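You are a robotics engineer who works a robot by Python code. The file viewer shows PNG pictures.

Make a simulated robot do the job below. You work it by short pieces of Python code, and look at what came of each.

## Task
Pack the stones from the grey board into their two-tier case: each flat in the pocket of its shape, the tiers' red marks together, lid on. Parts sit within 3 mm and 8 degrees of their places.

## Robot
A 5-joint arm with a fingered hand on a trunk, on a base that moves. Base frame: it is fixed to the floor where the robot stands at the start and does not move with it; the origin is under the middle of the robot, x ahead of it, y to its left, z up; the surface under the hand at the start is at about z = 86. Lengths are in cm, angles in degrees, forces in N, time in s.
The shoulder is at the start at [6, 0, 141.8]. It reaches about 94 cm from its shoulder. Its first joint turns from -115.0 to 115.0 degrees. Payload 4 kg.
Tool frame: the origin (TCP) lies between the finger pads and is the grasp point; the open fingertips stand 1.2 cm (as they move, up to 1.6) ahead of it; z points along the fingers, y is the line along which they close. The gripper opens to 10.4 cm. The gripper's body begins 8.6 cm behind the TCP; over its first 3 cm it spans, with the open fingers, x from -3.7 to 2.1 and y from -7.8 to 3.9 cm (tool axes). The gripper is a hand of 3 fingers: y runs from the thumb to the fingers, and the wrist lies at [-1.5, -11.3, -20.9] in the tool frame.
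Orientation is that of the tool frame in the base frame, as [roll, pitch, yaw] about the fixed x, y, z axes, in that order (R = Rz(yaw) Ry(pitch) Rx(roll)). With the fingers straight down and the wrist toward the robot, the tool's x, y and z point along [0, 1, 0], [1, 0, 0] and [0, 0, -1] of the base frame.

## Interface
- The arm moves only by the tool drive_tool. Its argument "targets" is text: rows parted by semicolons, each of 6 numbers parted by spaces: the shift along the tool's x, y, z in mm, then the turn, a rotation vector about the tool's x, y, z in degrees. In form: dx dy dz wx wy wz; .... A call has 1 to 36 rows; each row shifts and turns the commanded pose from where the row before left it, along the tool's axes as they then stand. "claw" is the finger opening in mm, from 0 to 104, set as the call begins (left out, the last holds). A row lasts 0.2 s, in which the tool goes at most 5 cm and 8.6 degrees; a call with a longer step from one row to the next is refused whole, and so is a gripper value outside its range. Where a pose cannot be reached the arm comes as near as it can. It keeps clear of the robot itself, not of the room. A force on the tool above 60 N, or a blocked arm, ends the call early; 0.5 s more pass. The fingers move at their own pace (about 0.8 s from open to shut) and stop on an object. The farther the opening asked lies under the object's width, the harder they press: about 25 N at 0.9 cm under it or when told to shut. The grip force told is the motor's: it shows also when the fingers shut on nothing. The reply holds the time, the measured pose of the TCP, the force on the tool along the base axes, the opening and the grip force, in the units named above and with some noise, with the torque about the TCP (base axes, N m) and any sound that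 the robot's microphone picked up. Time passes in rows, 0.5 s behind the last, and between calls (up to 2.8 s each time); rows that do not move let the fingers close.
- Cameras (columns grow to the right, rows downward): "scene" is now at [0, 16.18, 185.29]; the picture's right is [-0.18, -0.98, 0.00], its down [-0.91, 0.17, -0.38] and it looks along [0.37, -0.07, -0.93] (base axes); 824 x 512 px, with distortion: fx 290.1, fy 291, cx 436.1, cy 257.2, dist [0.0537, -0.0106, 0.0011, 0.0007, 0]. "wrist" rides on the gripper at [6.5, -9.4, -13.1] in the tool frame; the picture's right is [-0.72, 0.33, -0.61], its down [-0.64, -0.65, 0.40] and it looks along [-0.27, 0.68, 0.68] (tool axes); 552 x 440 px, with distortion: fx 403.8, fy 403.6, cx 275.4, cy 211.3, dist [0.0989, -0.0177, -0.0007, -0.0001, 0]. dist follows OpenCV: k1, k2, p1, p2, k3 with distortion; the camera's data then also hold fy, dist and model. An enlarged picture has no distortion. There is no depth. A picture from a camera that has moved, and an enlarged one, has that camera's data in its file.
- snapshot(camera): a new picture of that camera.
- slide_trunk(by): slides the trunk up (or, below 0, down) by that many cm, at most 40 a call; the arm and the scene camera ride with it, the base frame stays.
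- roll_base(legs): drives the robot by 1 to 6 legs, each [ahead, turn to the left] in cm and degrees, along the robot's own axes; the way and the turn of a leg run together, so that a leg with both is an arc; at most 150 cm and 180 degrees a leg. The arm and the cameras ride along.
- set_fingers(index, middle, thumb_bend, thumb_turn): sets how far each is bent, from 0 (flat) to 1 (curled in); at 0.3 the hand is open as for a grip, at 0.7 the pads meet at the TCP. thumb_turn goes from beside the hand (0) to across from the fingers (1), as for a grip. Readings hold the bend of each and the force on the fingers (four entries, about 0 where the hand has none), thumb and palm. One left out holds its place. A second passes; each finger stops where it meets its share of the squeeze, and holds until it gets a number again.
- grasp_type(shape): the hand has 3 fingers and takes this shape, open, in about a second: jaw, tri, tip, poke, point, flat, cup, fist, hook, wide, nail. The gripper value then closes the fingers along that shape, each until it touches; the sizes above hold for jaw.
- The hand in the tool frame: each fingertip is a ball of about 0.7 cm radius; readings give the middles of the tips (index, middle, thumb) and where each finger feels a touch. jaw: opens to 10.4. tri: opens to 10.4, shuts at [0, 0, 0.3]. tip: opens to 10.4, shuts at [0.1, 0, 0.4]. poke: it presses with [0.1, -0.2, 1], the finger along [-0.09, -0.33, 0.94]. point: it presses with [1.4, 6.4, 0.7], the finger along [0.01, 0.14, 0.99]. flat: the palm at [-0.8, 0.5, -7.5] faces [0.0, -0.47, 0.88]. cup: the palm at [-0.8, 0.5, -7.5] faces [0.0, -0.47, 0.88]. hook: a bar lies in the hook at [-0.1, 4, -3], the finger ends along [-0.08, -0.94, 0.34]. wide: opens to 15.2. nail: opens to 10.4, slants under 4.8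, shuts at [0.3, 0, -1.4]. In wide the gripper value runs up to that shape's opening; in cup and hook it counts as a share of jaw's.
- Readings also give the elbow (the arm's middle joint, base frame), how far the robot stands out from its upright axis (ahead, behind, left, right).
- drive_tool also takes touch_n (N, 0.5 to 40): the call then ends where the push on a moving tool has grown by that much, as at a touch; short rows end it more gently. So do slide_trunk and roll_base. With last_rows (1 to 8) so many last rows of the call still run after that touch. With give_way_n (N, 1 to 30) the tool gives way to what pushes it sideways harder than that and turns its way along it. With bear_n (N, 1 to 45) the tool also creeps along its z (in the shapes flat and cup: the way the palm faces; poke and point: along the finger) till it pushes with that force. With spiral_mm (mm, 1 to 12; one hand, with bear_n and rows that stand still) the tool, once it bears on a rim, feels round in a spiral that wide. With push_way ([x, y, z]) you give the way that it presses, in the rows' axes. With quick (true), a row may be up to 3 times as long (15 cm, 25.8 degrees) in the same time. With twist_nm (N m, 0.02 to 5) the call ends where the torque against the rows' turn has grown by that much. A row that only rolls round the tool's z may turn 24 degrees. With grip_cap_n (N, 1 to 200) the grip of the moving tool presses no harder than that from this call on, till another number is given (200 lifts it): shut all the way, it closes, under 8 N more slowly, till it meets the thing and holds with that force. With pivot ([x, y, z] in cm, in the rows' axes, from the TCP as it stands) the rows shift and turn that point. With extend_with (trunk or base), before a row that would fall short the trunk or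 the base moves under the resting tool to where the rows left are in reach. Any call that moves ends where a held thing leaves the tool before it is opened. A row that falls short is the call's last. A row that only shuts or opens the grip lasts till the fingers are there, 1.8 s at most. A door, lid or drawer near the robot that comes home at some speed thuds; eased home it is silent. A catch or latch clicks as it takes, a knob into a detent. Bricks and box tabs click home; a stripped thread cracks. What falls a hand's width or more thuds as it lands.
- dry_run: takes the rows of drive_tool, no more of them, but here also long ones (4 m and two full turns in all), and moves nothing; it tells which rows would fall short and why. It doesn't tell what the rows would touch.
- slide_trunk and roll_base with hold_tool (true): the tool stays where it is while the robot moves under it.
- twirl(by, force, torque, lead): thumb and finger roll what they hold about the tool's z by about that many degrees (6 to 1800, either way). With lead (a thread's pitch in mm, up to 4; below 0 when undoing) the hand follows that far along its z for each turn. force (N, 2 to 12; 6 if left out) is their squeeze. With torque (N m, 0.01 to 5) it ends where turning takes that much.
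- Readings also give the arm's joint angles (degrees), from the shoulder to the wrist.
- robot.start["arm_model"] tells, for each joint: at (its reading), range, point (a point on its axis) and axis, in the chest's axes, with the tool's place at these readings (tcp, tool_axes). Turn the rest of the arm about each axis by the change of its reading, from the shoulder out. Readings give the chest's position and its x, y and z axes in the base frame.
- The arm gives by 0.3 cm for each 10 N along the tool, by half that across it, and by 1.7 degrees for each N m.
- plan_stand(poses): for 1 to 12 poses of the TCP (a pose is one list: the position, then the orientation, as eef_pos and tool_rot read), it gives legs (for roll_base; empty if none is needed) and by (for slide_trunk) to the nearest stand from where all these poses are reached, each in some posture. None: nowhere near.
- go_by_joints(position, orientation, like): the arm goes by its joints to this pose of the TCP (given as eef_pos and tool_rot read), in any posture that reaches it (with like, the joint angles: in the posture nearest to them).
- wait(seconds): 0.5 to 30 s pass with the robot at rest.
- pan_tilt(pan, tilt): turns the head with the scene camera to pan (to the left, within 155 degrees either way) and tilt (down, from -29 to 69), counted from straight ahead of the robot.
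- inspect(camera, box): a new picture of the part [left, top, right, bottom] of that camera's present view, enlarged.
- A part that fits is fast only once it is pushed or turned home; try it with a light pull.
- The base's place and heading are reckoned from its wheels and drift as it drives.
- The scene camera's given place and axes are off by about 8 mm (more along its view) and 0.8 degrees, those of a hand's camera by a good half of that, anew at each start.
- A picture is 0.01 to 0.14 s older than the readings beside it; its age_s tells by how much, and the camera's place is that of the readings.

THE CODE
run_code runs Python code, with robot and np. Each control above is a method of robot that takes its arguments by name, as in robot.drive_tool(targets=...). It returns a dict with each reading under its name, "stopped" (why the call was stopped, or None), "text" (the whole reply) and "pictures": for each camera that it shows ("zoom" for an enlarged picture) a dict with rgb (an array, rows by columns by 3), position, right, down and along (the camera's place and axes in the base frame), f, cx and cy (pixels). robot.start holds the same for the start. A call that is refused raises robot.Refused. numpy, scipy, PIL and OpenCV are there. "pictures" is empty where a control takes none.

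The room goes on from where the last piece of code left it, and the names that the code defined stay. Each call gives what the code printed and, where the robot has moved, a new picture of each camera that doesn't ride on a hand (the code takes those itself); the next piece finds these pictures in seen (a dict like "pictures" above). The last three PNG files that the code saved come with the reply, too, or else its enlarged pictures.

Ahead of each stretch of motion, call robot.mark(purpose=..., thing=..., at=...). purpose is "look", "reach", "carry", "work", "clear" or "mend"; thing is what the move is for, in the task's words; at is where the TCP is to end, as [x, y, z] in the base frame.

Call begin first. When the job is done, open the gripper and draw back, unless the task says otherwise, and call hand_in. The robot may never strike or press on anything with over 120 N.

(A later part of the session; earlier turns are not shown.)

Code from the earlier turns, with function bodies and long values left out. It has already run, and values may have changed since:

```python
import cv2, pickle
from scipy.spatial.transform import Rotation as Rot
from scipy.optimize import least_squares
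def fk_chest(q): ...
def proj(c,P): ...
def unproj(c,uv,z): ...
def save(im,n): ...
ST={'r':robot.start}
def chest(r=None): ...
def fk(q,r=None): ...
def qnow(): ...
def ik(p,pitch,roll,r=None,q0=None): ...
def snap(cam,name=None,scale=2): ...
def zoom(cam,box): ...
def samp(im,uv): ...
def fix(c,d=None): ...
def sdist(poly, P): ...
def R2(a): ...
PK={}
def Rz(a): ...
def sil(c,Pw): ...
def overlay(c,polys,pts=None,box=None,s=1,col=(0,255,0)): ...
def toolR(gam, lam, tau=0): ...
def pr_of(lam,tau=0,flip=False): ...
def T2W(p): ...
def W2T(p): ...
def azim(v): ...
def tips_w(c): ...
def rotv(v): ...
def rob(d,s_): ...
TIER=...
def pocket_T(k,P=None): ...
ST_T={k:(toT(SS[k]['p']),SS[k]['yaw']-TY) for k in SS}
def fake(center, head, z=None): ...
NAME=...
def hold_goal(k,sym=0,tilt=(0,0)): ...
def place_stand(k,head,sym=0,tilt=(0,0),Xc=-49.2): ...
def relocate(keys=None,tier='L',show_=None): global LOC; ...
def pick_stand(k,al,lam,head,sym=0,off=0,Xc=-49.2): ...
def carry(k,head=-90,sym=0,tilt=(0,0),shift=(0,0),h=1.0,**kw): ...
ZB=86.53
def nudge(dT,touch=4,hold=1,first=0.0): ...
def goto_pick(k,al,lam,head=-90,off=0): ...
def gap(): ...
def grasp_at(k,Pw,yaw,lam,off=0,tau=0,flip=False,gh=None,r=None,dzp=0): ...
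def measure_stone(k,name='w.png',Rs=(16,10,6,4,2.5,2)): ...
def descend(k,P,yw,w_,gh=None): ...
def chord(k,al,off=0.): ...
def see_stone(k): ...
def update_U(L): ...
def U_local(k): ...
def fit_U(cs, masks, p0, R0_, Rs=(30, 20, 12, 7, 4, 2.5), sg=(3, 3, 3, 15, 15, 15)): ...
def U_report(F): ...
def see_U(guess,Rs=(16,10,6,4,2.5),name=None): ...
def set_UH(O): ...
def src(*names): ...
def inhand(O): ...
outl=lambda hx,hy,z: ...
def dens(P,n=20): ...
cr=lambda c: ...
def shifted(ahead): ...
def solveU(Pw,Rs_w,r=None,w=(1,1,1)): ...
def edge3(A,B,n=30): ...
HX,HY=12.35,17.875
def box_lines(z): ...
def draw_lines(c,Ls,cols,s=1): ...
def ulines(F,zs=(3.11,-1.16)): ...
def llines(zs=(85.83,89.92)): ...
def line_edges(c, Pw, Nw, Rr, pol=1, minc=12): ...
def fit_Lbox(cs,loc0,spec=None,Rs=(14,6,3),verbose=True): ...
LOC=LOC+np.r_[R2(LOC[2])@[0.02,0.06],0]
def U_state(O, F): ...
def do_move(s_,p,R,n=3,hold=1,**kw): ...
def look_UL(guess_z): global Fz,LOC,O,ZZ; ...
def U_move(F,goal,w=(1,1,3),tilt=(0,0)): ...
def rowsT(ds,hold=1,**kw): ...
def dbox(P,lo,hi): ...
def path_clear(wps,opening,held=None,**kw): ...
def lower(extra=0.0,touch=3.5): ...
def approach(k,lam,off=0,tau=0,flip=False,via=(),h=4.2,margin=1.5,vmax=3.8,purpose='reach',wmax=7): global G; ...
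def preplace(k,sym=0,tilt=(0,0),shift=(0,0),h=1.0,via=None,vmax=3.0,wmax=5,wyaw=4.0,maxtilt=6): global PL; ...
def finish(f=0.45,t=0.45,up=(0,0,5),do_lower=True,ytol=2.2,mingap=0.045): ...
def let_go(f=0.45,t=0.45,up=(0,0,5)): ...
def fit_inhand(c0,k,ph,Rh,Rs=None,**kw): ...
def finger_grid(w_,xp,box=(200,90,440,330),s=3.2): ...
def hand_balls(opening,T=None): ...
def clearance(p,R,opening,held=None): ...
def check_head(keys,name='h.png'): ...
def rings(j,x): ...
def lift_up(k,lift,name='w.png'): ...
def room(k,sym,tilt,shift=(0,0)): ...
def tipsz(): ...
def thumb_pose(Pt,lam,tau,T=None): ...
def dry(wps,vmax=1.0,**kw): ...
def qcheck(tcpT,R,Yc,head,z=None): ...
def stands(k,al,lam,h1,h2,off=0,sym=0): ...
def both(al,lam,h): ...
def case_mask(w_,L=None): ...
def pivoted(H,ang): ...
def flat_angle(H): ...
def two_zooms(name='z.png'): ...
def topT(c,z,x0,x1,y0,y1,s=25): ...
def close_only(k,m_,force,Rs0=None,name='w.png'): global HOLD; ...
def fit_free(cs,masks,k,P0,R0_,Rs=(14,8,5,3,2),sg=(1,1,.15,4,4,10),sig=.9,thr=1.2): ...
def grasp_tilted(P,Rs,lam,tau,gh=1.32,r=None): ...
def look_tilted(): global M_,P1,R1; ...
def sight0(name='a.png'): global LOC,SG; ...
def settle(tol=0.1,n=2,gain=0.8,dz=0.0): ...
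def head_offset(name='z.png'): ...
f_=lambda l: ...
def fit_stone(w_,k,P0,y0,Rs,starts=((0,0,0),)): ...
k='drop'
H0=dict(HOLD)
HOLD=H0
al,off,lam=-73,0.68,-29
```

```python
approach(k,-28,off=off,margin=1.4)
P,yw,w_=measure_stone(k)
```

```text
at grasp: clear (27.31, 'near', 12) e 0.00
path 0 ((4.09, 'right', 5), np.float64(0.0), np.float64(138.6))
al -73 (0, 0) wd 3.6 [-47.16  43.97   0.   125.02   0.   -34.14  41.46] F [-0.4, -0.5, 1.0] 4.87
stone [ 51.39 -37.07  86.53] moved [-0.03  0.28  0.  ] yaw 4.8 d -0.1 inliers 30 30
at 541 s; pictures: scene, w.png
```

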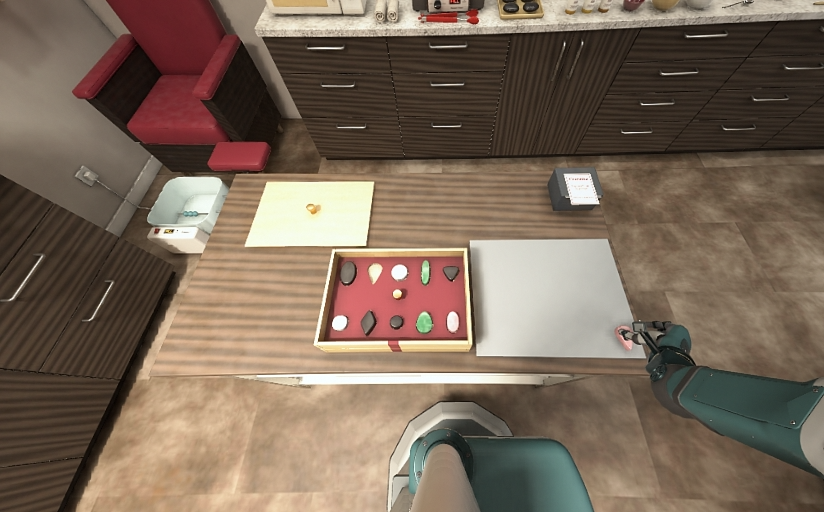

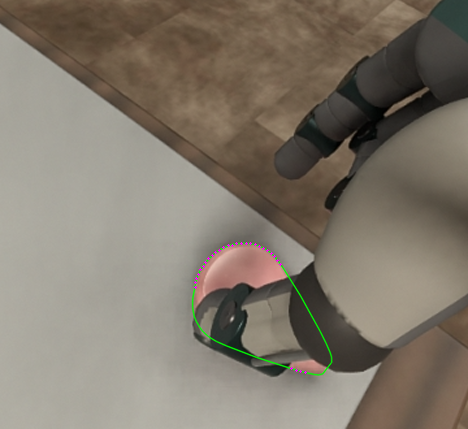

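```python
M_=descend(k,P,yw,w_,1.3);print(ST['r']['finger forces'],ST['r']['contact_force'])
```

```text
second look [0.   0.04 0.  ] -0.9 38 39 al -71.7 to go: across 0.12 along -0.06 up 0.03
[0.0, 0.0, 0.0, 0.0, 0.1, 0.1] [-0.1, 0.7, -0.1]
at 543 s; pictures: scene, a.png
```

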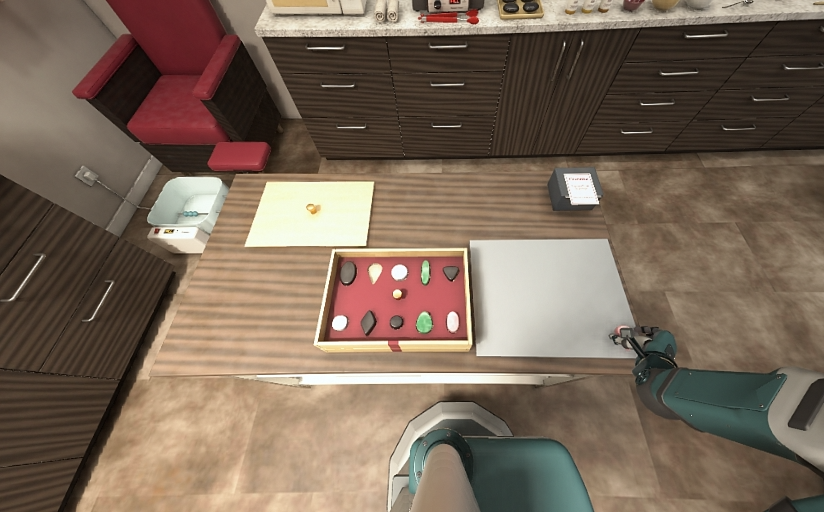

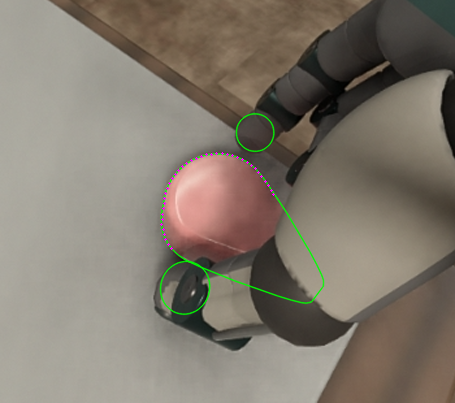

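```python
for o_ in (0.45,0.56,0.68,0.8,0.92): print(o_,chord(k,-71.7,o_))
T=tips_w(M_['w']);print((R2(-M_['yw'])@(T[:,:2]-M_['P'][:2]).T).T,T[:,2]-ZB)
```

```text
0.45 [(array([ 1.79, -2.45]), np.float64(-5.167432976409837)), (array([0.22, 2.28]), np.float64(0.7324267451579721))]
0.56 [(array([ 1.89, -2.42]), np.float64(-2.7551836921770247)), (array([0.33, 2.32]), np.float64(-0.0681205364213901))]
0.68 [(array([ 2.01, -2.39]), np.float64(-0.09194755028716257)), (array([0.44, 2.36]), np.float64(-0.7267992171714133))]
0.8 [(array([ 2.12, -2.35]), np.float64(2.754272368031159)), (array([0.55, 2.39]), np.float64(-2.1798666673163765))]
0.92 [(array([ 2.23, -2.3 ]), np.float64(6.320823344886559)), (array([0.67, 2.42]), np.float64(-4.677825205446373))]
[[ 2.17 -3.31]
 [-1.89 -0.88]
 [ 0.15  2.83]] [1.22 5.4  1.27]
at 543 s; pictures: none, as the robot has not moved
```

```python
ok=close_only(k,M_,9);print(ok)
```

```text
closed 3.16 [7.4, 0.0, 0.0, 0.0, 7.4, 0.0] [[0.0, 1.86, 0.38], None, [-0.01, -1.81, 0.29]] [[0.0, 2.3, 0.34], [-0.81, -0.34, -5.24], [0.0, -2.27, 0.34]] F [0.3, -1.1, 0.2]
shift on closing [-0.04  0.27  0.02  0.02 -0.02  0.81] (58, 58)
True
at 545 s; pictures: scene, w.png
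```

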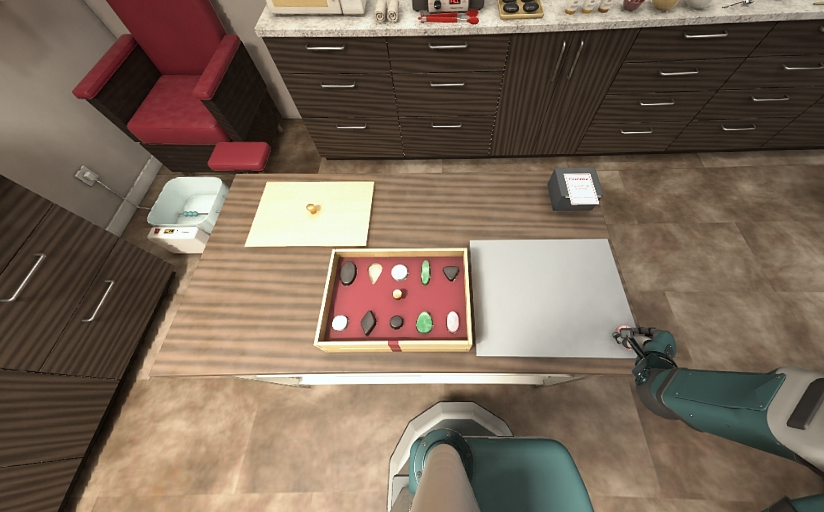

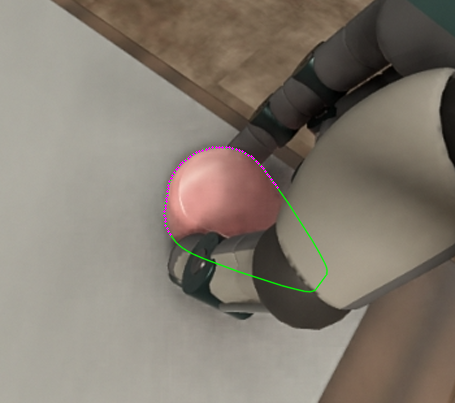

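```python
ok=lift_up(k,((0,0,2.5),(8,-6,10.5)));print(ok)
for tilt in ((0,0),(0,-3),(0,3),(3,0),(-3,0)): print(tilt,room(k,0,tilt),np.round(place_stand(k,-90,0,tilt)[1],1))
```

```text
lift path ((25.23, 'card', 22), np.float64(0.0), np.float64(125.7))
shift on lifting [ 0.04 -0.07  0.01  0.29  1.39 -2.06] (58, 58) 3.08 [7.4, 0.1, 0.0, 0.0, 7.5, 0.0]
True
(0, 0) ((2.07, 'far', 31), 'low end -0.19', 'centre -0.19') [-39.8  56.   49.6  45.9]
(0, -3) ((2.13, 'far', 22), 'low end -0.32', 'centre -0.20') [-38.   53.3  46.5  43.6]
(0, 3) ((2.0, 'far', 31), 'low end -0.26', 'centre -0.12') [-41.9  59.3  53.3  48.2]
(3, 0) ((2.07, 'far', 31), 'low end -0.18', 'centre -0.10') [-37.3  54.1  45.4  47.8]
(-3, 0) ((2.07, 'far', 31), 'low end -0.16', 'centre -0.08') [-42.1  58.   53.6  44. ]
at 547 s; pictures: scene, w.png
```

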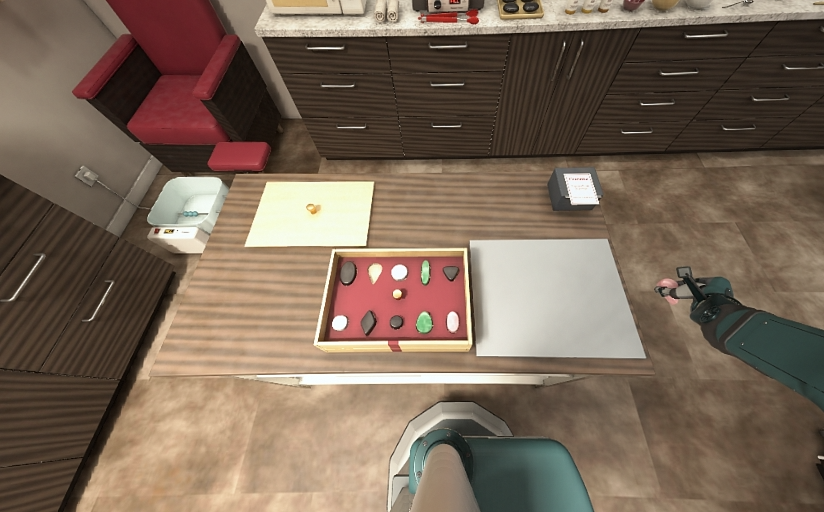

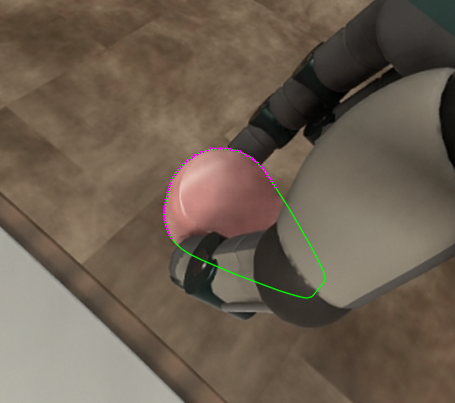

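```python
ok=carry(k,-90,0,(0,-1.5),(0,0));print(ok)
```

```text
stand 53.9 [-39.  55.  48.  45.]
legs [[-71.4, -0.7]]
base [-49.96  51.78 -88.43] None [] grip 3.08
relocate [ 0.83 -0.66  0.77] (280, 311) [ 0.16 -0.15 -0.03]
robot [-50.01  53.2  -89.2 ]
plan q [-51.15  51.65   0.    88.03   0.    -4.87  42.6 ] orientation error [ 0.65 -0.39  0.04] e 0.00
path 1 ((2.12, 'far', 21), np.float64(0.0), np.float64(106.5))
F [0.4, 0.4, -1.2] 3.08 [7.3, 0.0, 0.0, 0.1, 7.6, 0.0]
in hand [-0.02  0.02  0.02 -0.04 -0.41  1.31 -0.01 -0.   -0.  ] (57, 58) head 31/34 rims (66, 74) | tier [-0.06  0.38  0.02  0.03  0.   -0.01] (56, 58)
OFFSET (table axes) [ 0.03 -0.55  0.88] tilt x,y, yaw [ 0.4  -1.31  1.35]
True
at 553 s; pictures: scene, w.png
```

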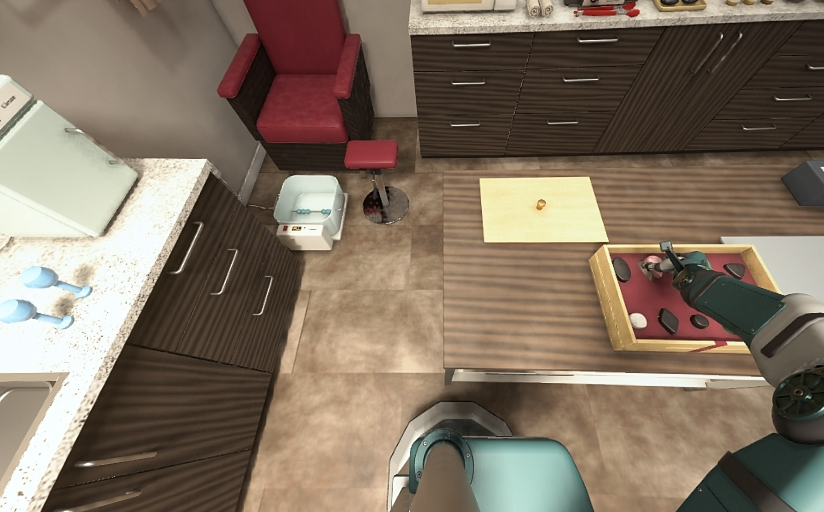

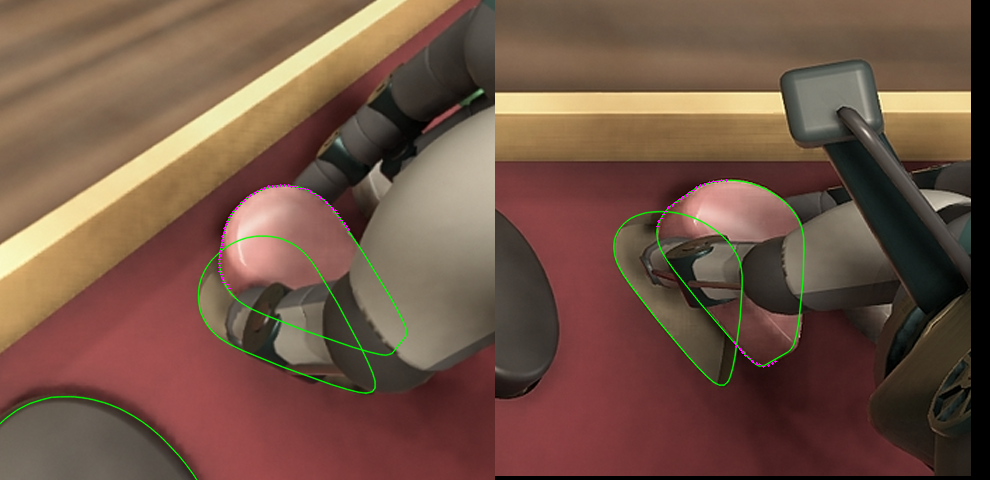

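```python
lower();sight0();ho=head_offset();print(tipsz())
```

```text
move [-0.13  0.49 -1.09] to depth 0.23 er [ 1.52 -0.89  0.1 ] clear (2.42, 'far', 0)
stop: None F [0.4, 0.6, -0.2] [8.1, 0.0, 0.0, 0.0, 8.2, 0.0]
outline (57, 57) | tier [ 0.07 -0.07  0.03  0.05 -0.02 -0.01] (68, 71)
OFFSET (table axes) [-0.05  0.16 -0.03] tilt x,y, yaw [ 1.46 -2.58  0.08]
head sees the stone shifted by [-0.05  0.12] 44 rims (74, 80)
[1.08 6.33 1.33]
at 554 s; pictures: scene, a.png, z.png
```

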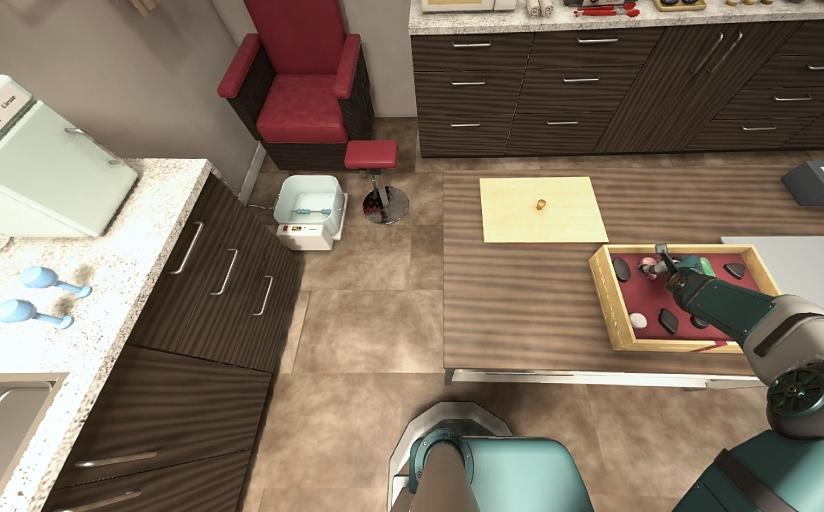

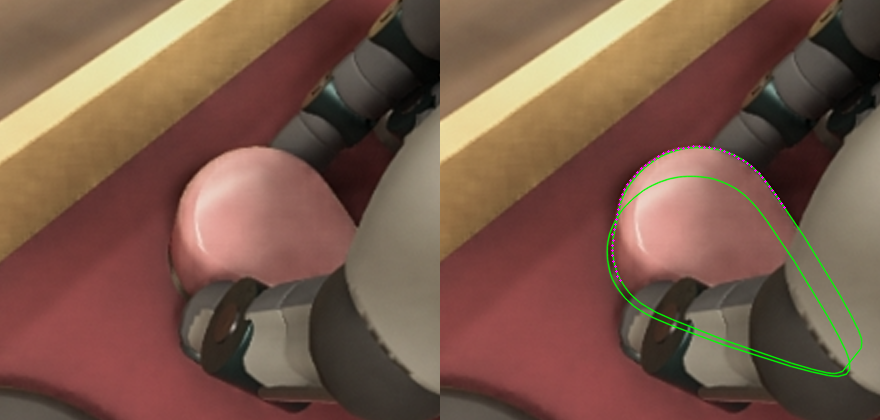

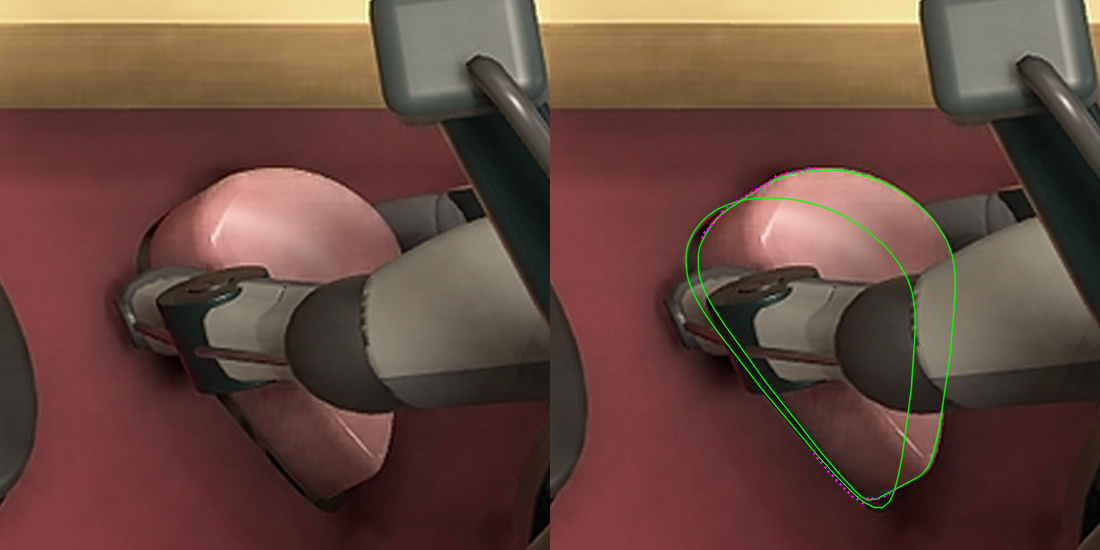

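```python
SG['off'][:2]=(SG['off'][:2]+ho)/2
okk=settle(tol=0.09,n=1,dz=-0.07);print(okk)
if okk: ho=head_offset()
```

```text
off [-0.05  0.14] yaw 0.1 tips [1.08 6.33 1.33]
stop: None F [-0.3, 0.2, -1.3] [8.1, 0.0, 0.1, 0.1, 8.2, 0.0]
outline (53, 57) | tier [ 0.06 -0.08 -0.07  0.02 -0.01 -0.01] (65, 67)
OFFSET (table axes) [ 0.    0.12 -0.09] tilt x,y, yaw [ 1.51 -2.61  0.12]
  off [0.   0.12] yaw 0.1 tips [1.03 6.27 1.27]
False
at 554 s; pictures: scene, a.png
```

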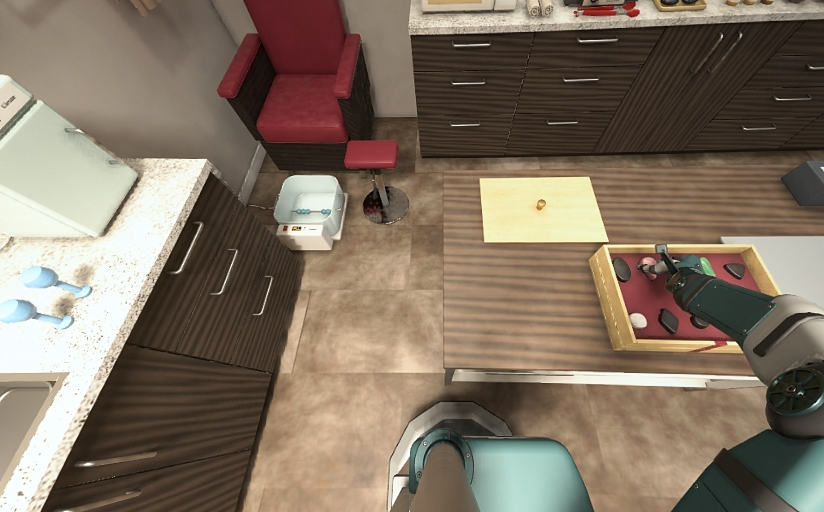

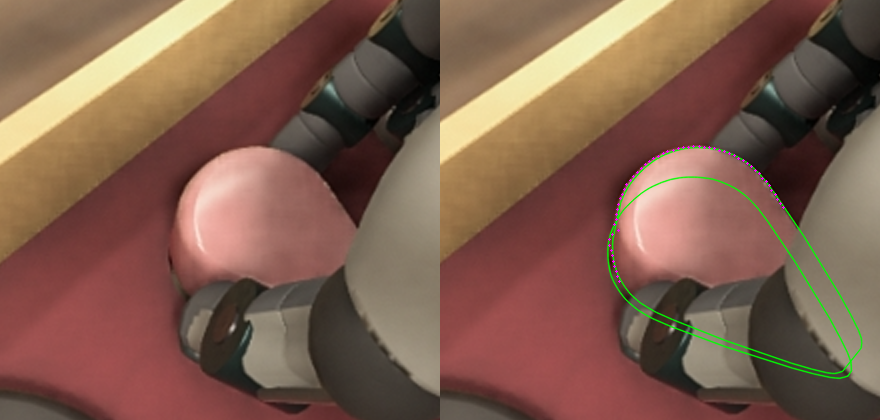

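```python
ho=head_offset();print(ST['r']['fingertips']);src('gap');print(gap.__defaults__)
```

```text
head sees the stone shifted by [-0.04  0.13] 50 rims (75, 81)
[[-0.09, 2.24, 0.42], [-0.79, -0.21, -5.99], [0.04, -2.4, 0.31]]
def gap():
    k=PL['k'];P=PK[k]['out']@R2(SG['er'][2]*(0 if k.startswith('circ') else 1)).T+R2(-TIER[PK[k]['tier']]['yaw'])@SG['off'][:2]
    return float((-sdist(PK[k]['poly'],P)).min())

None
at 554 s; pictures: z.png
```

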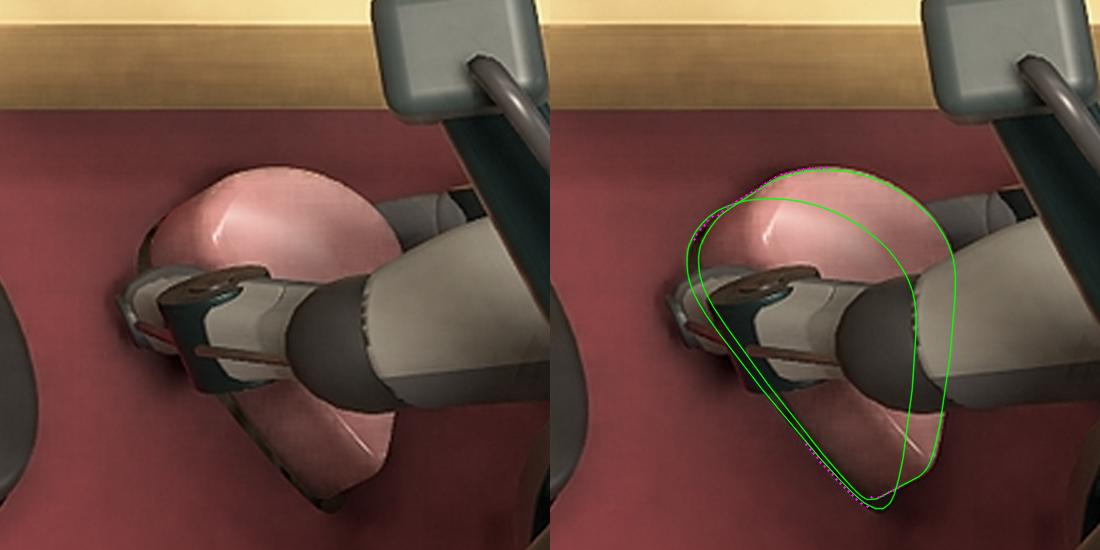

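```python
nudge([0.0,-0.11,0],first=0.0,hold=1);sight0();print(gap(),tipsz());ho=head_offset()
```

```text
stop: None F [-0.8, 0.0, -0.7] [8.2, 0.0, 0.0, 0.1, 8.3, 0.0]
outline (55, 57) | tier [-0.01  0.07  0.03  0.03 -0.01 -0.01] (68, 71)
OFFSET (table axes) [-0.02  0.05 -0.09] tilt x,y, yaw [ 1.51 -2.61  0.09]
0.09038569284439048 [1.02 6.27 1.27]
head sees the stone shifted by [-0.06  0.16] 48 rims (74, 79)
at 555 s; pictures: scene, a.png, z.png
```

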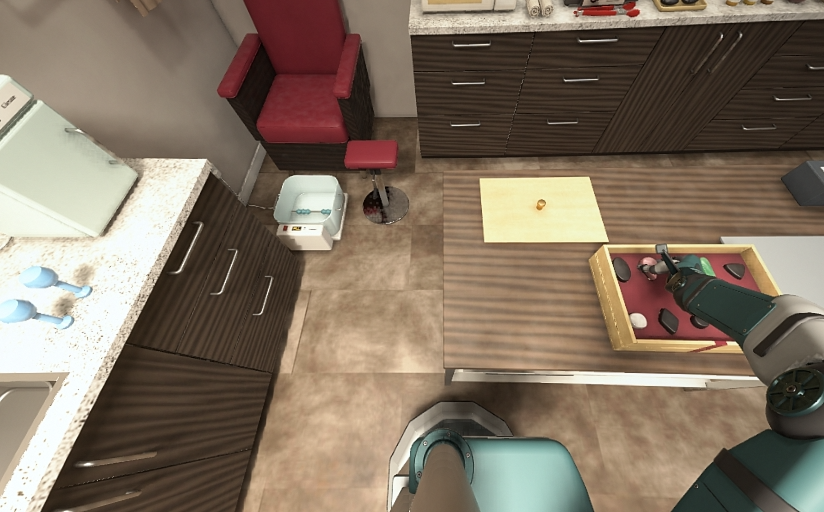

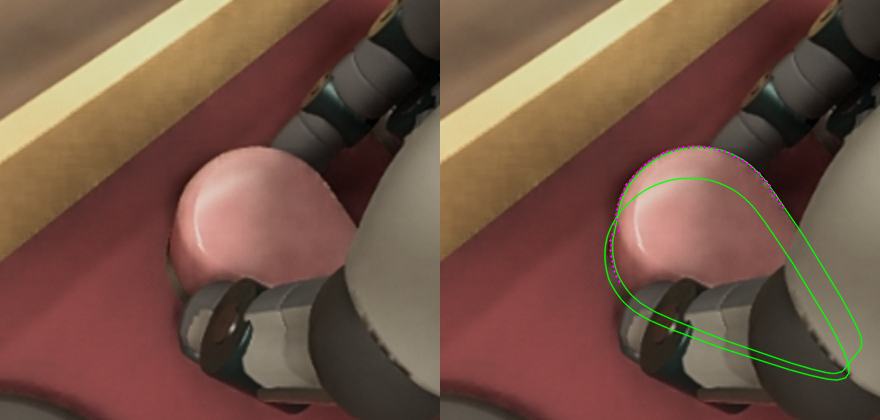

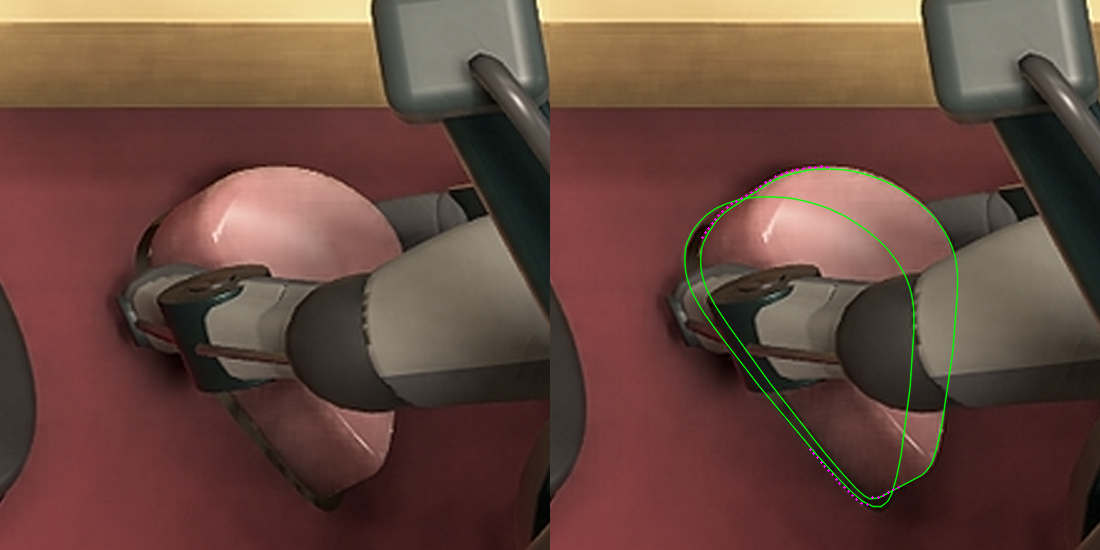

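```python
let_go(0.45,0.45,up=(0,0,5.5))
```

```text
tips [ 2.24 -0.21 -2.4 ] open to 41 side 0.06
F [-0.4, -1.0, -0.2] 4.1 [0.0, 0.0, 0.0, 0.1, 0.0, 0.0]
seat drop dxyz [ 0.02 -0.09  0.01] yaw,tilt [-0.64  0.28  0.85] (15, 15) [(array([-0.1 , -0.06, -0.04,  0.04]), (43, 46))]
DONE 18
at 558 s; pictures: scene, w.png
```

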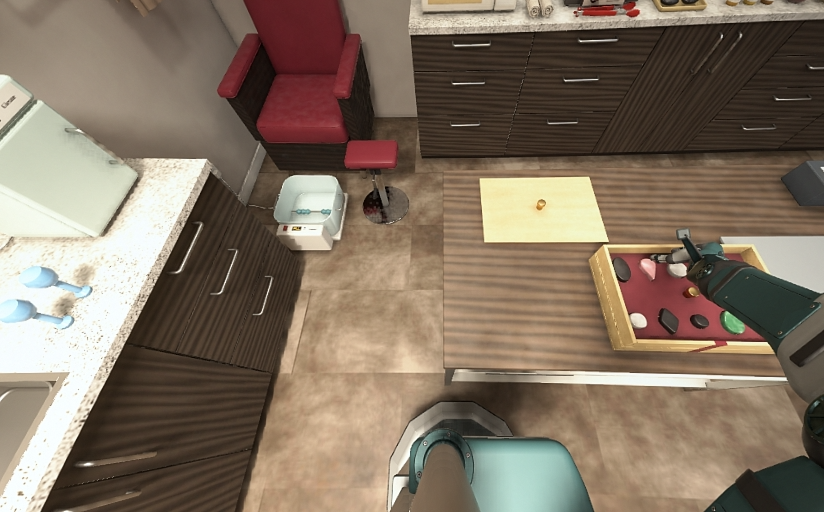

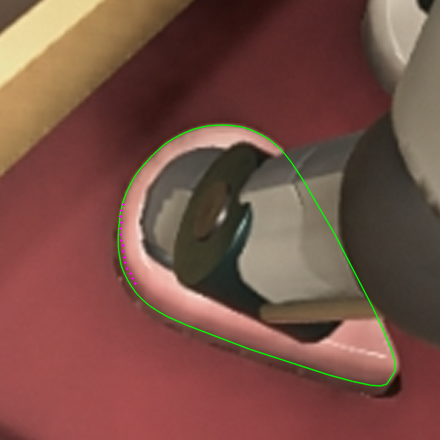

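```python
o=check_head(['drop','oval_M','sq_S','dia_S'])
S=snap('scene');c=fix(S)
P=proj(c,T2W(np.array([[30.5+sx*14,29.3+sy*20,86.6] for sx in(-1,1) for sy in(-1,1)])));l,t_=P.min(0);r_,b_=P.max(0)
zl=zoom('scene',[l,t_,r_,b_]);save(zl['rgb'],'lid1.png')
u,v=proj(c,T2W([30.5,29.3,88]));zk=zoom('scene',[u-24,v-15,u+24,v+15]);save(zk['rgb'],'knob1.png')
LIDV=[(fix(zl),fix(zk),LOC.copy())]
```

```text
seat drop dxyz [ 0.   -0.01  0.04] yaw,tilt [0.52 0.22 0.08] (74, 80) [(array([-0.01, -0.38, -0.11,  0.05]), (88, 94))]
seat oval_M dxyz [ 0.36 -0.42 -0.63] yaw,tilt [3.51 3.61 2.21] (72, 114) [(array([-0.02, -0.37, -0.12,  0.05]), (89, 93))]
seat sq_S dxyz [ 0.13 -0.4  -0.54] yaw,tilt [-2.55  1.82  1.4 ] (117, 121) [(array([-0.07, -0.37, -0.09,  0.07]), (82, 106))]
seat dia_S dxyz [-0.11 -0.12  0.31] yaw,tilt [-0.95 -6.76  3.96] (70, 70) [(array([-0.08, -0.37, -0.08,  0.06]), (119, 143))]
at 558 s; pictures: h.png, lid1.png, knob1.png
```

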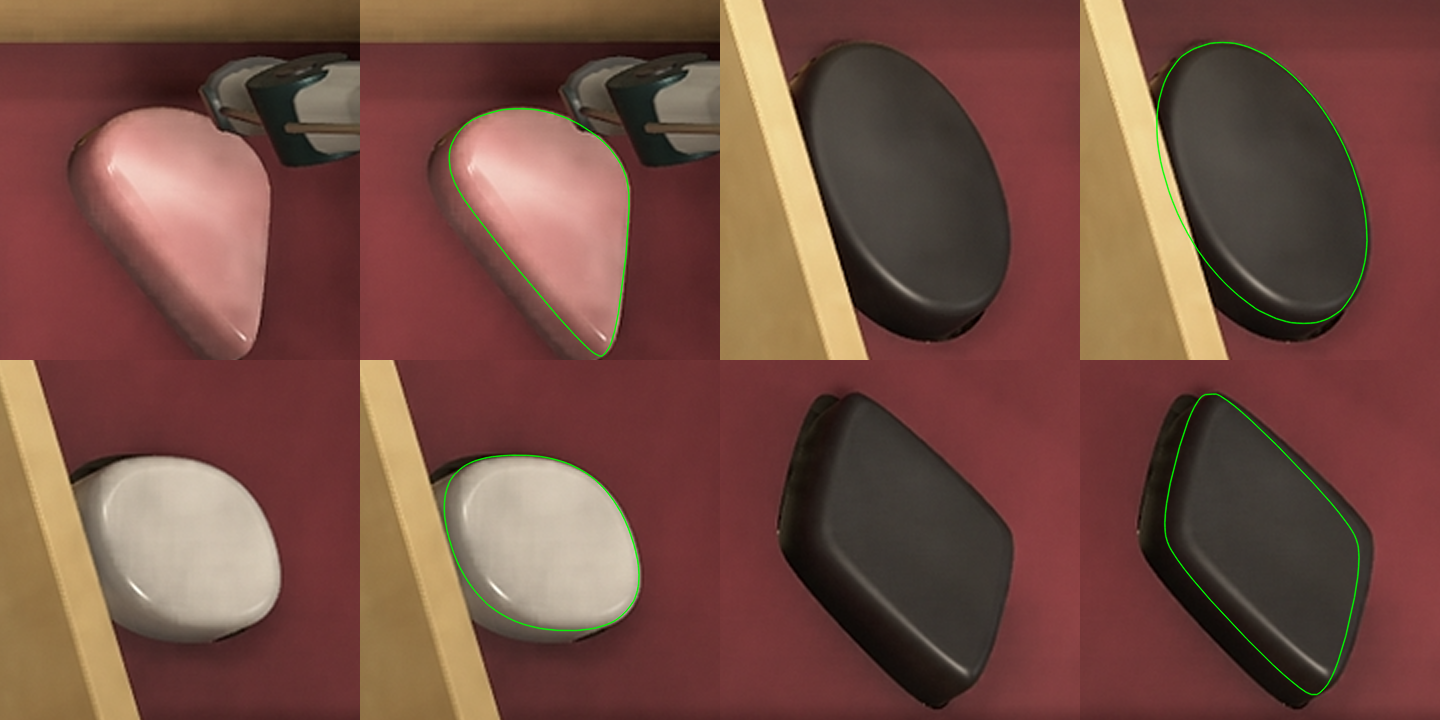

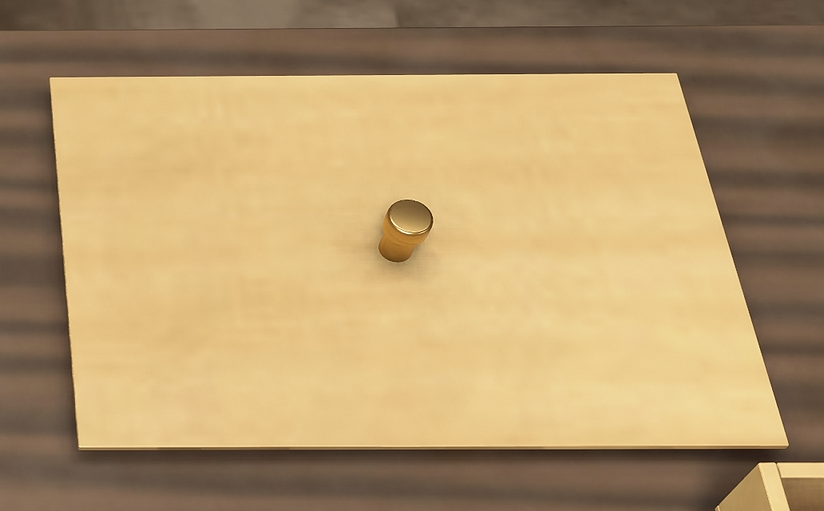

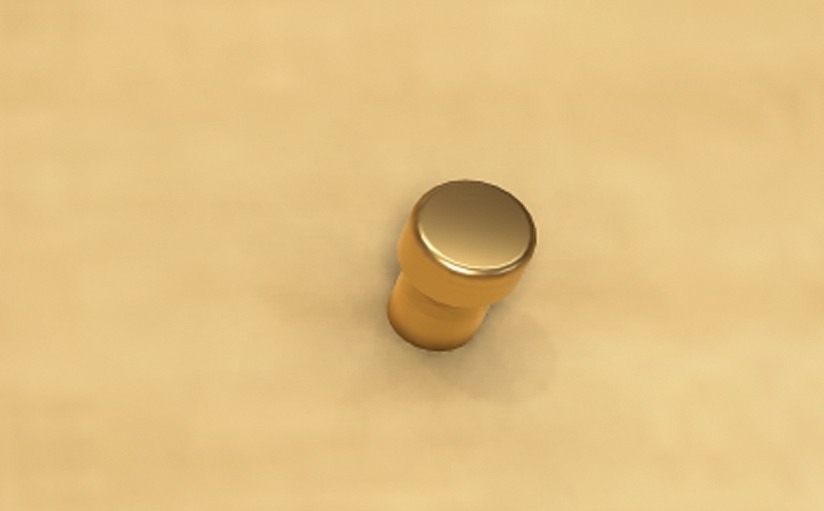

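```python
Lh=relocate(tier='U');print(LOC)
cL,cK=LIDV[0][0],LIDV[0][1]
def lid_edges(hx=HX,hy=HY,z=0.,n=50,m=.6):
    return [(edge3([-hx,hy-m,z],[-hx,-hy+m,z],n),np.array([-1.,0,0]),'near'),(edge3([hx-m,hy,z],[-hx+m,hy,z],n),np.array([0,1.,0]),'left'),(edge3([hx,-hy+m,z],[hx,hy-m,z],n),np.array([1.,0,0]),'far'),(edge3([-hx+m,-hy,z],[hx-m,-hy,z],n),np.array([0,-1.,0]),'right')]
# corners read from the picture
cs_=np.array([[50,78],[677.5,73],[788,445],[78.5,446.5]])
for z in (86.4,86.7,87.0):
    Q=W2T(np.array([unproj(cL,u,z) for u in cs_]));print(z,Q[:,:2].round(2).tolist(),np.linalg.norm(Q-np.roll(Q,1,0),axis=1).round(2),Q.mean(0))
big=cv2.resize(cL['rgb'],None,fx=8,fy=8,interpolation=cv2.INTER_CUBIC)
save(np.hstack([big[int(v*8)-160:int(v*8)+160,int(u*8)-160:int(u*8)+160] for u,v in cs_]),'c.png')
zc=[]
S=snap('scene');c=fix(S)
for P_ in ([18.2,47.1,86.6],[18.2,11.5,86.6]):
    u,v=proj(c,T2W(P_));zc.append(zoom('scene',[u-20,v-12,u+20,v+13]))
save(np.hstack([z_['rgb'] for z_ in zc]),'c2.png')
```

```text
relocate [-0.08 -0.31 -0.08] (192, 221) [ 0.14  0.04 -0.09]
robot [-49.96  53.15 -89.14]
[55.28 18.51  6.87]
86.4 [[42.75, 46.85], [42.83, 10.86], [18.03, 10.99], [18.03, 46.89]] [24.72 35.99 24.8  35.9 ] [30.41 28.9  86.4 ]
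86.7 [[42.48, 46.9], [42.56, 11.06], [17.86, 11.19], [17.86, 46.94]] [24.62 35.84 24.7  35.76] [30.19 29.02 86.7 ]
87.0 [[42.2, 46.95], [42.28, 11.25], [17.68, 11.38], [17.68, 47.0]] [24.52 35.7  24.6  35.62] [29.96 29.14 87.  ]
at 558 s; pictures: c.png, c2.png
```

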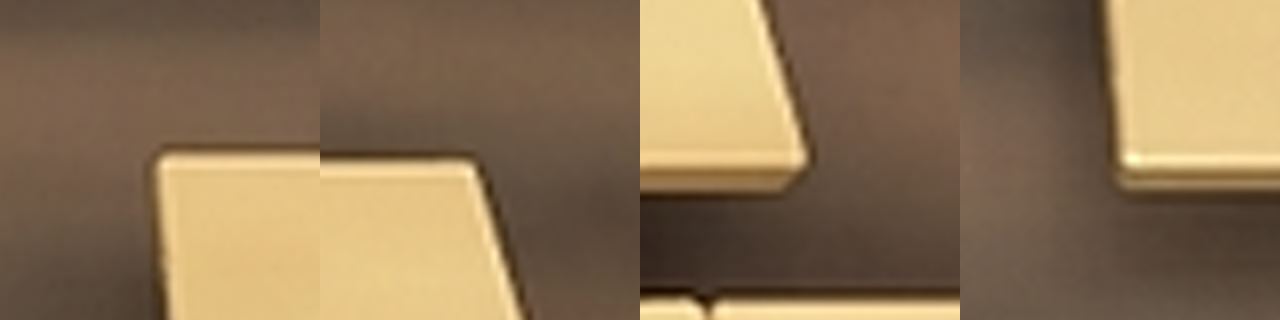

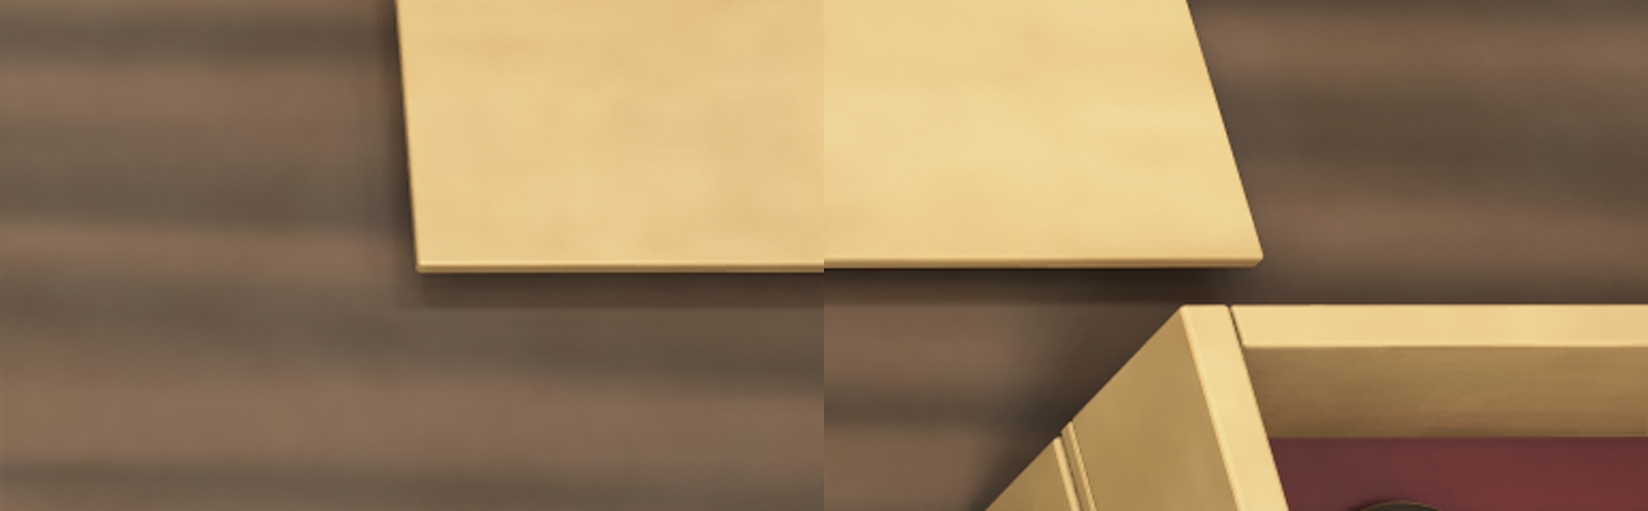

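```python
r=ST['r'];print({k_:v for k_,v in r.items() if k_ not in('text','pictures')})
pc,Rc=chest();pts=fk_chest(qnow())[2];print(np.round(pts,1),pc);print([np.linalg.norm(a-b).round(2) for a,b in zip(pts[:-1],pts[1:])])
print(pr_of(0,0),pr_of(0,-10),pr_of(0,10))
# knob fit
tt=np.linspace(0,2*np.pi,48,endpoint=False)
def cylp(x,y,r_,z0,z1): return np.vstack([np.c_[x+r_*np.cos(tt),y+r_*np.sin(tt),np.full(48,z)] for z in (z0,z1)])
Z0=86.75
def knob_sil(c,x,tw=T2W): return sil(c,tw(cylp(x[0],x[1],x[2],Z0,Z0+x[4]))),sil(c,tw(cylp(x[0],x[1],x[3],Z0+x[4],Z0+x[5])))
pts_stem=np.array([(388,308),(391,325),(402,339),(420,348),(440,351),(460,347),(476,334),(487,313),(393,288)])
pts_head=np.array([(398,250),(401,232),(412,209),(428,191),(446,182),(467,180),(492,184),(515,197),(531,216),(537,238),(532,260),(520,285),(505,299),(480,306),(450,304),(422,292),(403,272)])
s_=least_squares(lambda x:np.r_[sdist(knob_sil(cK,x)[0],pts_stem),sdist(knob_sil(cK,x)[1],pts_head)],[30.15,29.05,.87,1.2,2.3,3.6]);KN=s_.x;print(KN,np.round(s_.fun,1))
save(overlay(cK,list(knob_sil(cK,KN)),s=2,box=(330,130,600,400)),'k.png')
```

```text
{'stopped': None, 'time_s': 557.5, 'eef_pos': [62.01, 25.97, 98.24], 'tool_rot': [-178.9, -29.9, 24.3], 'contact_force': [-0.4, -1.0, -0.2], 'moment': [0.02, 0.0, 0.01], 'gripper_width': 4.1, 'grip_force': 0.1, 'shape': 'tip', 'bend': [0.54, 0.93, 0.54, 1.0], 'finger forces': [0.0, 0.0, 0.0, 0.1, 0.0, 0.0], 'fingertips': [[-0.02, 2.73, 0.41], [-0.82, -0.29, -4.82], [0.04, -2.83, 0.28]], 'joint angles': [-51.1, 46.4, 0.0, 89.6, 0.0, -1.4, 44.5], 'elbow': [23.45, 44.87, 138.5], "joints allow a turn about the tool's z of": [0.0, 0.0], 'trunk travel left (down, up)': [-69.3, 29.7], 'robot x, y, heading': [-0.81, 65.16, -82.3], 'stands out': [53.3, 28.6, 59.0, 32.6], 'chest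 position': [-0.68, 65.31, 117.97], 'chest axes': [[0.1345, -0.9909, 0.0], [0.9909, 0.1345, -0.0002], [0.0002, 0.0, 1.0]], 'head pan, tilt': [90.1, 62.1]}
[[  6.   -0.  -10. ]
 [  6.   -0.    0. ]
 [ 23.1  21.1  20.7]
 [ 40.2  42.4  -2.2]
 [ 43.3  46.3  -7.1]] [ -0.68  65.31 117.97]
[np.float64(10.0), np.float64(34.14), np.float64(35.66), np.float64(7.0)]
(np.float64(53.0023789162865), np.float64(0.002607671219260457), np.float64(-0.004057656795299534)) (np.float64(43.002378936816875), np.float64(0.0006879177652420178), np.float64(-0.0033389026541633194)) (np.float64(63.002378883211804), np.float64(0.005176522281855749), np.float64(-0.00537901842352167))
[30.18 29.02  0.91  1.22  1.84  2.64] [-1.2  0.1  0.9  0.1 -0.4 -0.4  0.   0.4  0.6 -0.8  0.4  0.  -0.8  0.3  0.2  0.9  0.2 -0.7 -1.2  0.1  1.   0.7 -0.7 -0.5  0.3  0.7]
at 558 s; pictures: k.png
```

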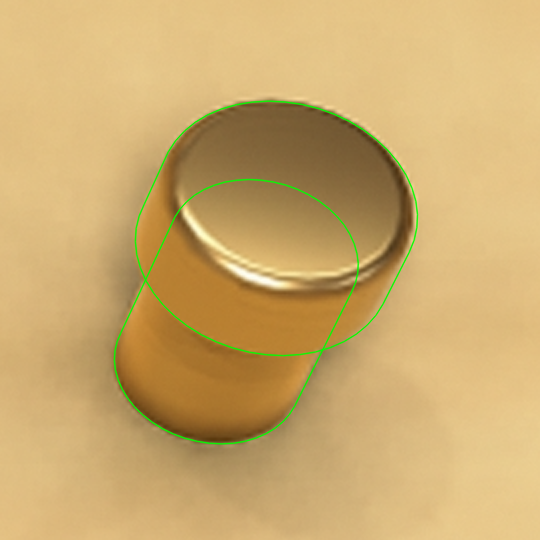

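```python
NAME['lid']='lid'
LTH=0.3;LPL=0.8
def lid_obs(c,p,R,Rr,mask=None,sides=None,n=60,minc=12):
    ob=[];cl=R.T@(c['position']-p)
    for P,N,nm in lid_edges(n=n,m=.4):
        if sides and nm not in sides: continue
        if (cl-P[0])@N>0: P=P+[0,0,-LTH]
        Pw=P@R.T+p;d_=Pw-c['position'];z=d_@c['along'];ok=(z>4)&(np.abs(d_@c['right'])<1.6*z)&(np.abs(d_@c['down'])<1.6*z)
        if ok.sum()<5: continue
        P=P[ok];E,I,nr=line_edges(c,Pw[ok],R@N,Rr,minc=minc)
        if mask is not None and len(E): kp=samp(mask.astype(np.float32),E[:,None])[:,0]<0.01;E,I=E[kp],I[kp]
        if len(E)>3: ob.append((c,P[I],nr[I],E,nm))
    return ob
def fit_lid(cs,p0,R0_,sg=(2,2,.5,3,3,4),masks=None,Rs=(20,10,5,3),sides=None,pv=(0,0,1.6),verbose=True):
    pv=np.array(pv,float);sg=np.array(sg,float);x=np.zeros(6);A=Rz(LOC[2])
    def ps(x): R=rotv(A@x[3:])@R0_;return p0+R0_@pv+A@x[:3]-R@pv,R
    for Rr in Rs:
        ob=[]
        for i,c in enumerate(cs): ob+=lid_obs(c,*ps(x),Rr,None if masks is None else masks[i],sides and sides[i])
        def f(x): p,R=ps(x);return [((E-proj(c,P@R.T+p))*nr).sum(1) for c,P,nr,E,_ in ob]
        x=least_squares(lambda x:np.r_[rob(np.concatenate(f(x)),max(Rr/5,.5))/2,x/sg],x,x_scale=[1,1,1,3,3,3]).x
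    if verbose: print('  ',[(o[0]['cam'][0],o[4],len(d),np.round([np.median(v) for v in np.array_split(d,2)],1).tolist()) for o,d in zip(ob,f(x))])
    p,R=ps(x);return dict(p=p,R=R,x=x,ob=ob)
def lid_rep(F,tag=''):
    e=np.degrees(Rot.from_matrix(Rz(-LOC[2])@F['R']).as_rotvec());print(tag,'lid at',W2T(F['p']),'tilt x,y, yaw',e.round(2));return W2T(F['p']),e
def lid_draw(c,F,s=1,knob=True):
    Ls=[P@F['R'].T+F['p'] for P,_,_ in lid_edges(m=0)];Ls=[P[((P-c['position'])@c['along']>5)&(np.abs((P-c['position'])@c['right'])<1.3*((P-c['position'])@c['along']))&(np.abs((P-c['position'])@c['down'])<1.3*((P-c['position'])@c['along']))] for P in Ls];Ls=[P for P in Ls if len(P)>1]
    im=draw_lines(c,Ls,[(0,255,0)]*4,s=s)
    if knob:
        for a_ in ((.9,0,1.84),(1.22,1.84,2.64)): cv2.polylines(im,[np.round(((sil(c,cylp(0,0,*a_)@F['R'].T+F['p'])+.5)*s-.5)*8).astype(np.int32)],True,(0,255,0),1,cv2.LINE_AA,3)
    for o in F.get('ob',[]):
        if o[0] is c:
            for e in o[3]: cv2.circle(im,(int(round((e[0]+.5)*s-.5)),int(round((e[1]+.5)*s-.5))),1,(255,0,255),-1)
    return im
F0=fit_lid([cL],T2W([30.2,29.0,86.7]),Rz(LOC[2]),sg=(2,2,.5,.05,.05,3),Rs=(6,3));LID_T,e_=lid_rep(F0);LID_Y=e_[2]
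save(lid_draw(cL,F0),'l.png')
for Xc,h in ((-49.2,-90),(-48.8,-84.1)):
    for tau in (0,-2.5,-4):
        r_=fake((Xc,33.4),h);pi,ro,_=pr_of(0,tau);qq,e=ik(T2W([30.2,29.0,88.55]),pi,ro,r_);print(Xc,h,tau,qq,round(e,2),round(azim(fk(qq,r_)[1][:,1])-LOC[2],1))
```

```text
[('s', 'near', 60, [-2.2, 0.3]), ('s', 'left', 60, [0.0, -0.0]), ('s', 'far', 60, [0.2, -0.2]), ('s', 'right', 60, [-0.0, 0.0])]
 lid at [30.2  29.04 86.73] tilt x,y, yaw [-0.01  0.   -0.05]
-49.2 -90 0 [-90.06  79.89   0.    33.74   0.    29.37   0.  ] 0.0 0.1
-49.2 -90 -2.5 [-90.06  77.16   0.    40.12   0.    23.23   0.  ] 0.0 0.1
-49.2 -90 -4 [-90.06  75.9    0.    43.23   0.    19.87   0.  ] 0.0 0.1
-48.8 -84.1 0 [-84.14  76.12   0.    41.33   0.    25.56   0.  ] 0.0 0.0
-48.8 -84.1 -2.5 [-84.14  74.09   0.    46.33   0.    20.08   0.  ] 0.0 0.0
-48.8 -84.1 -4 [-84.14  73.11   0.    48.93   0.    16.97   0.  ] 0.0 0.0
at 558 s; pictures: l.png
```

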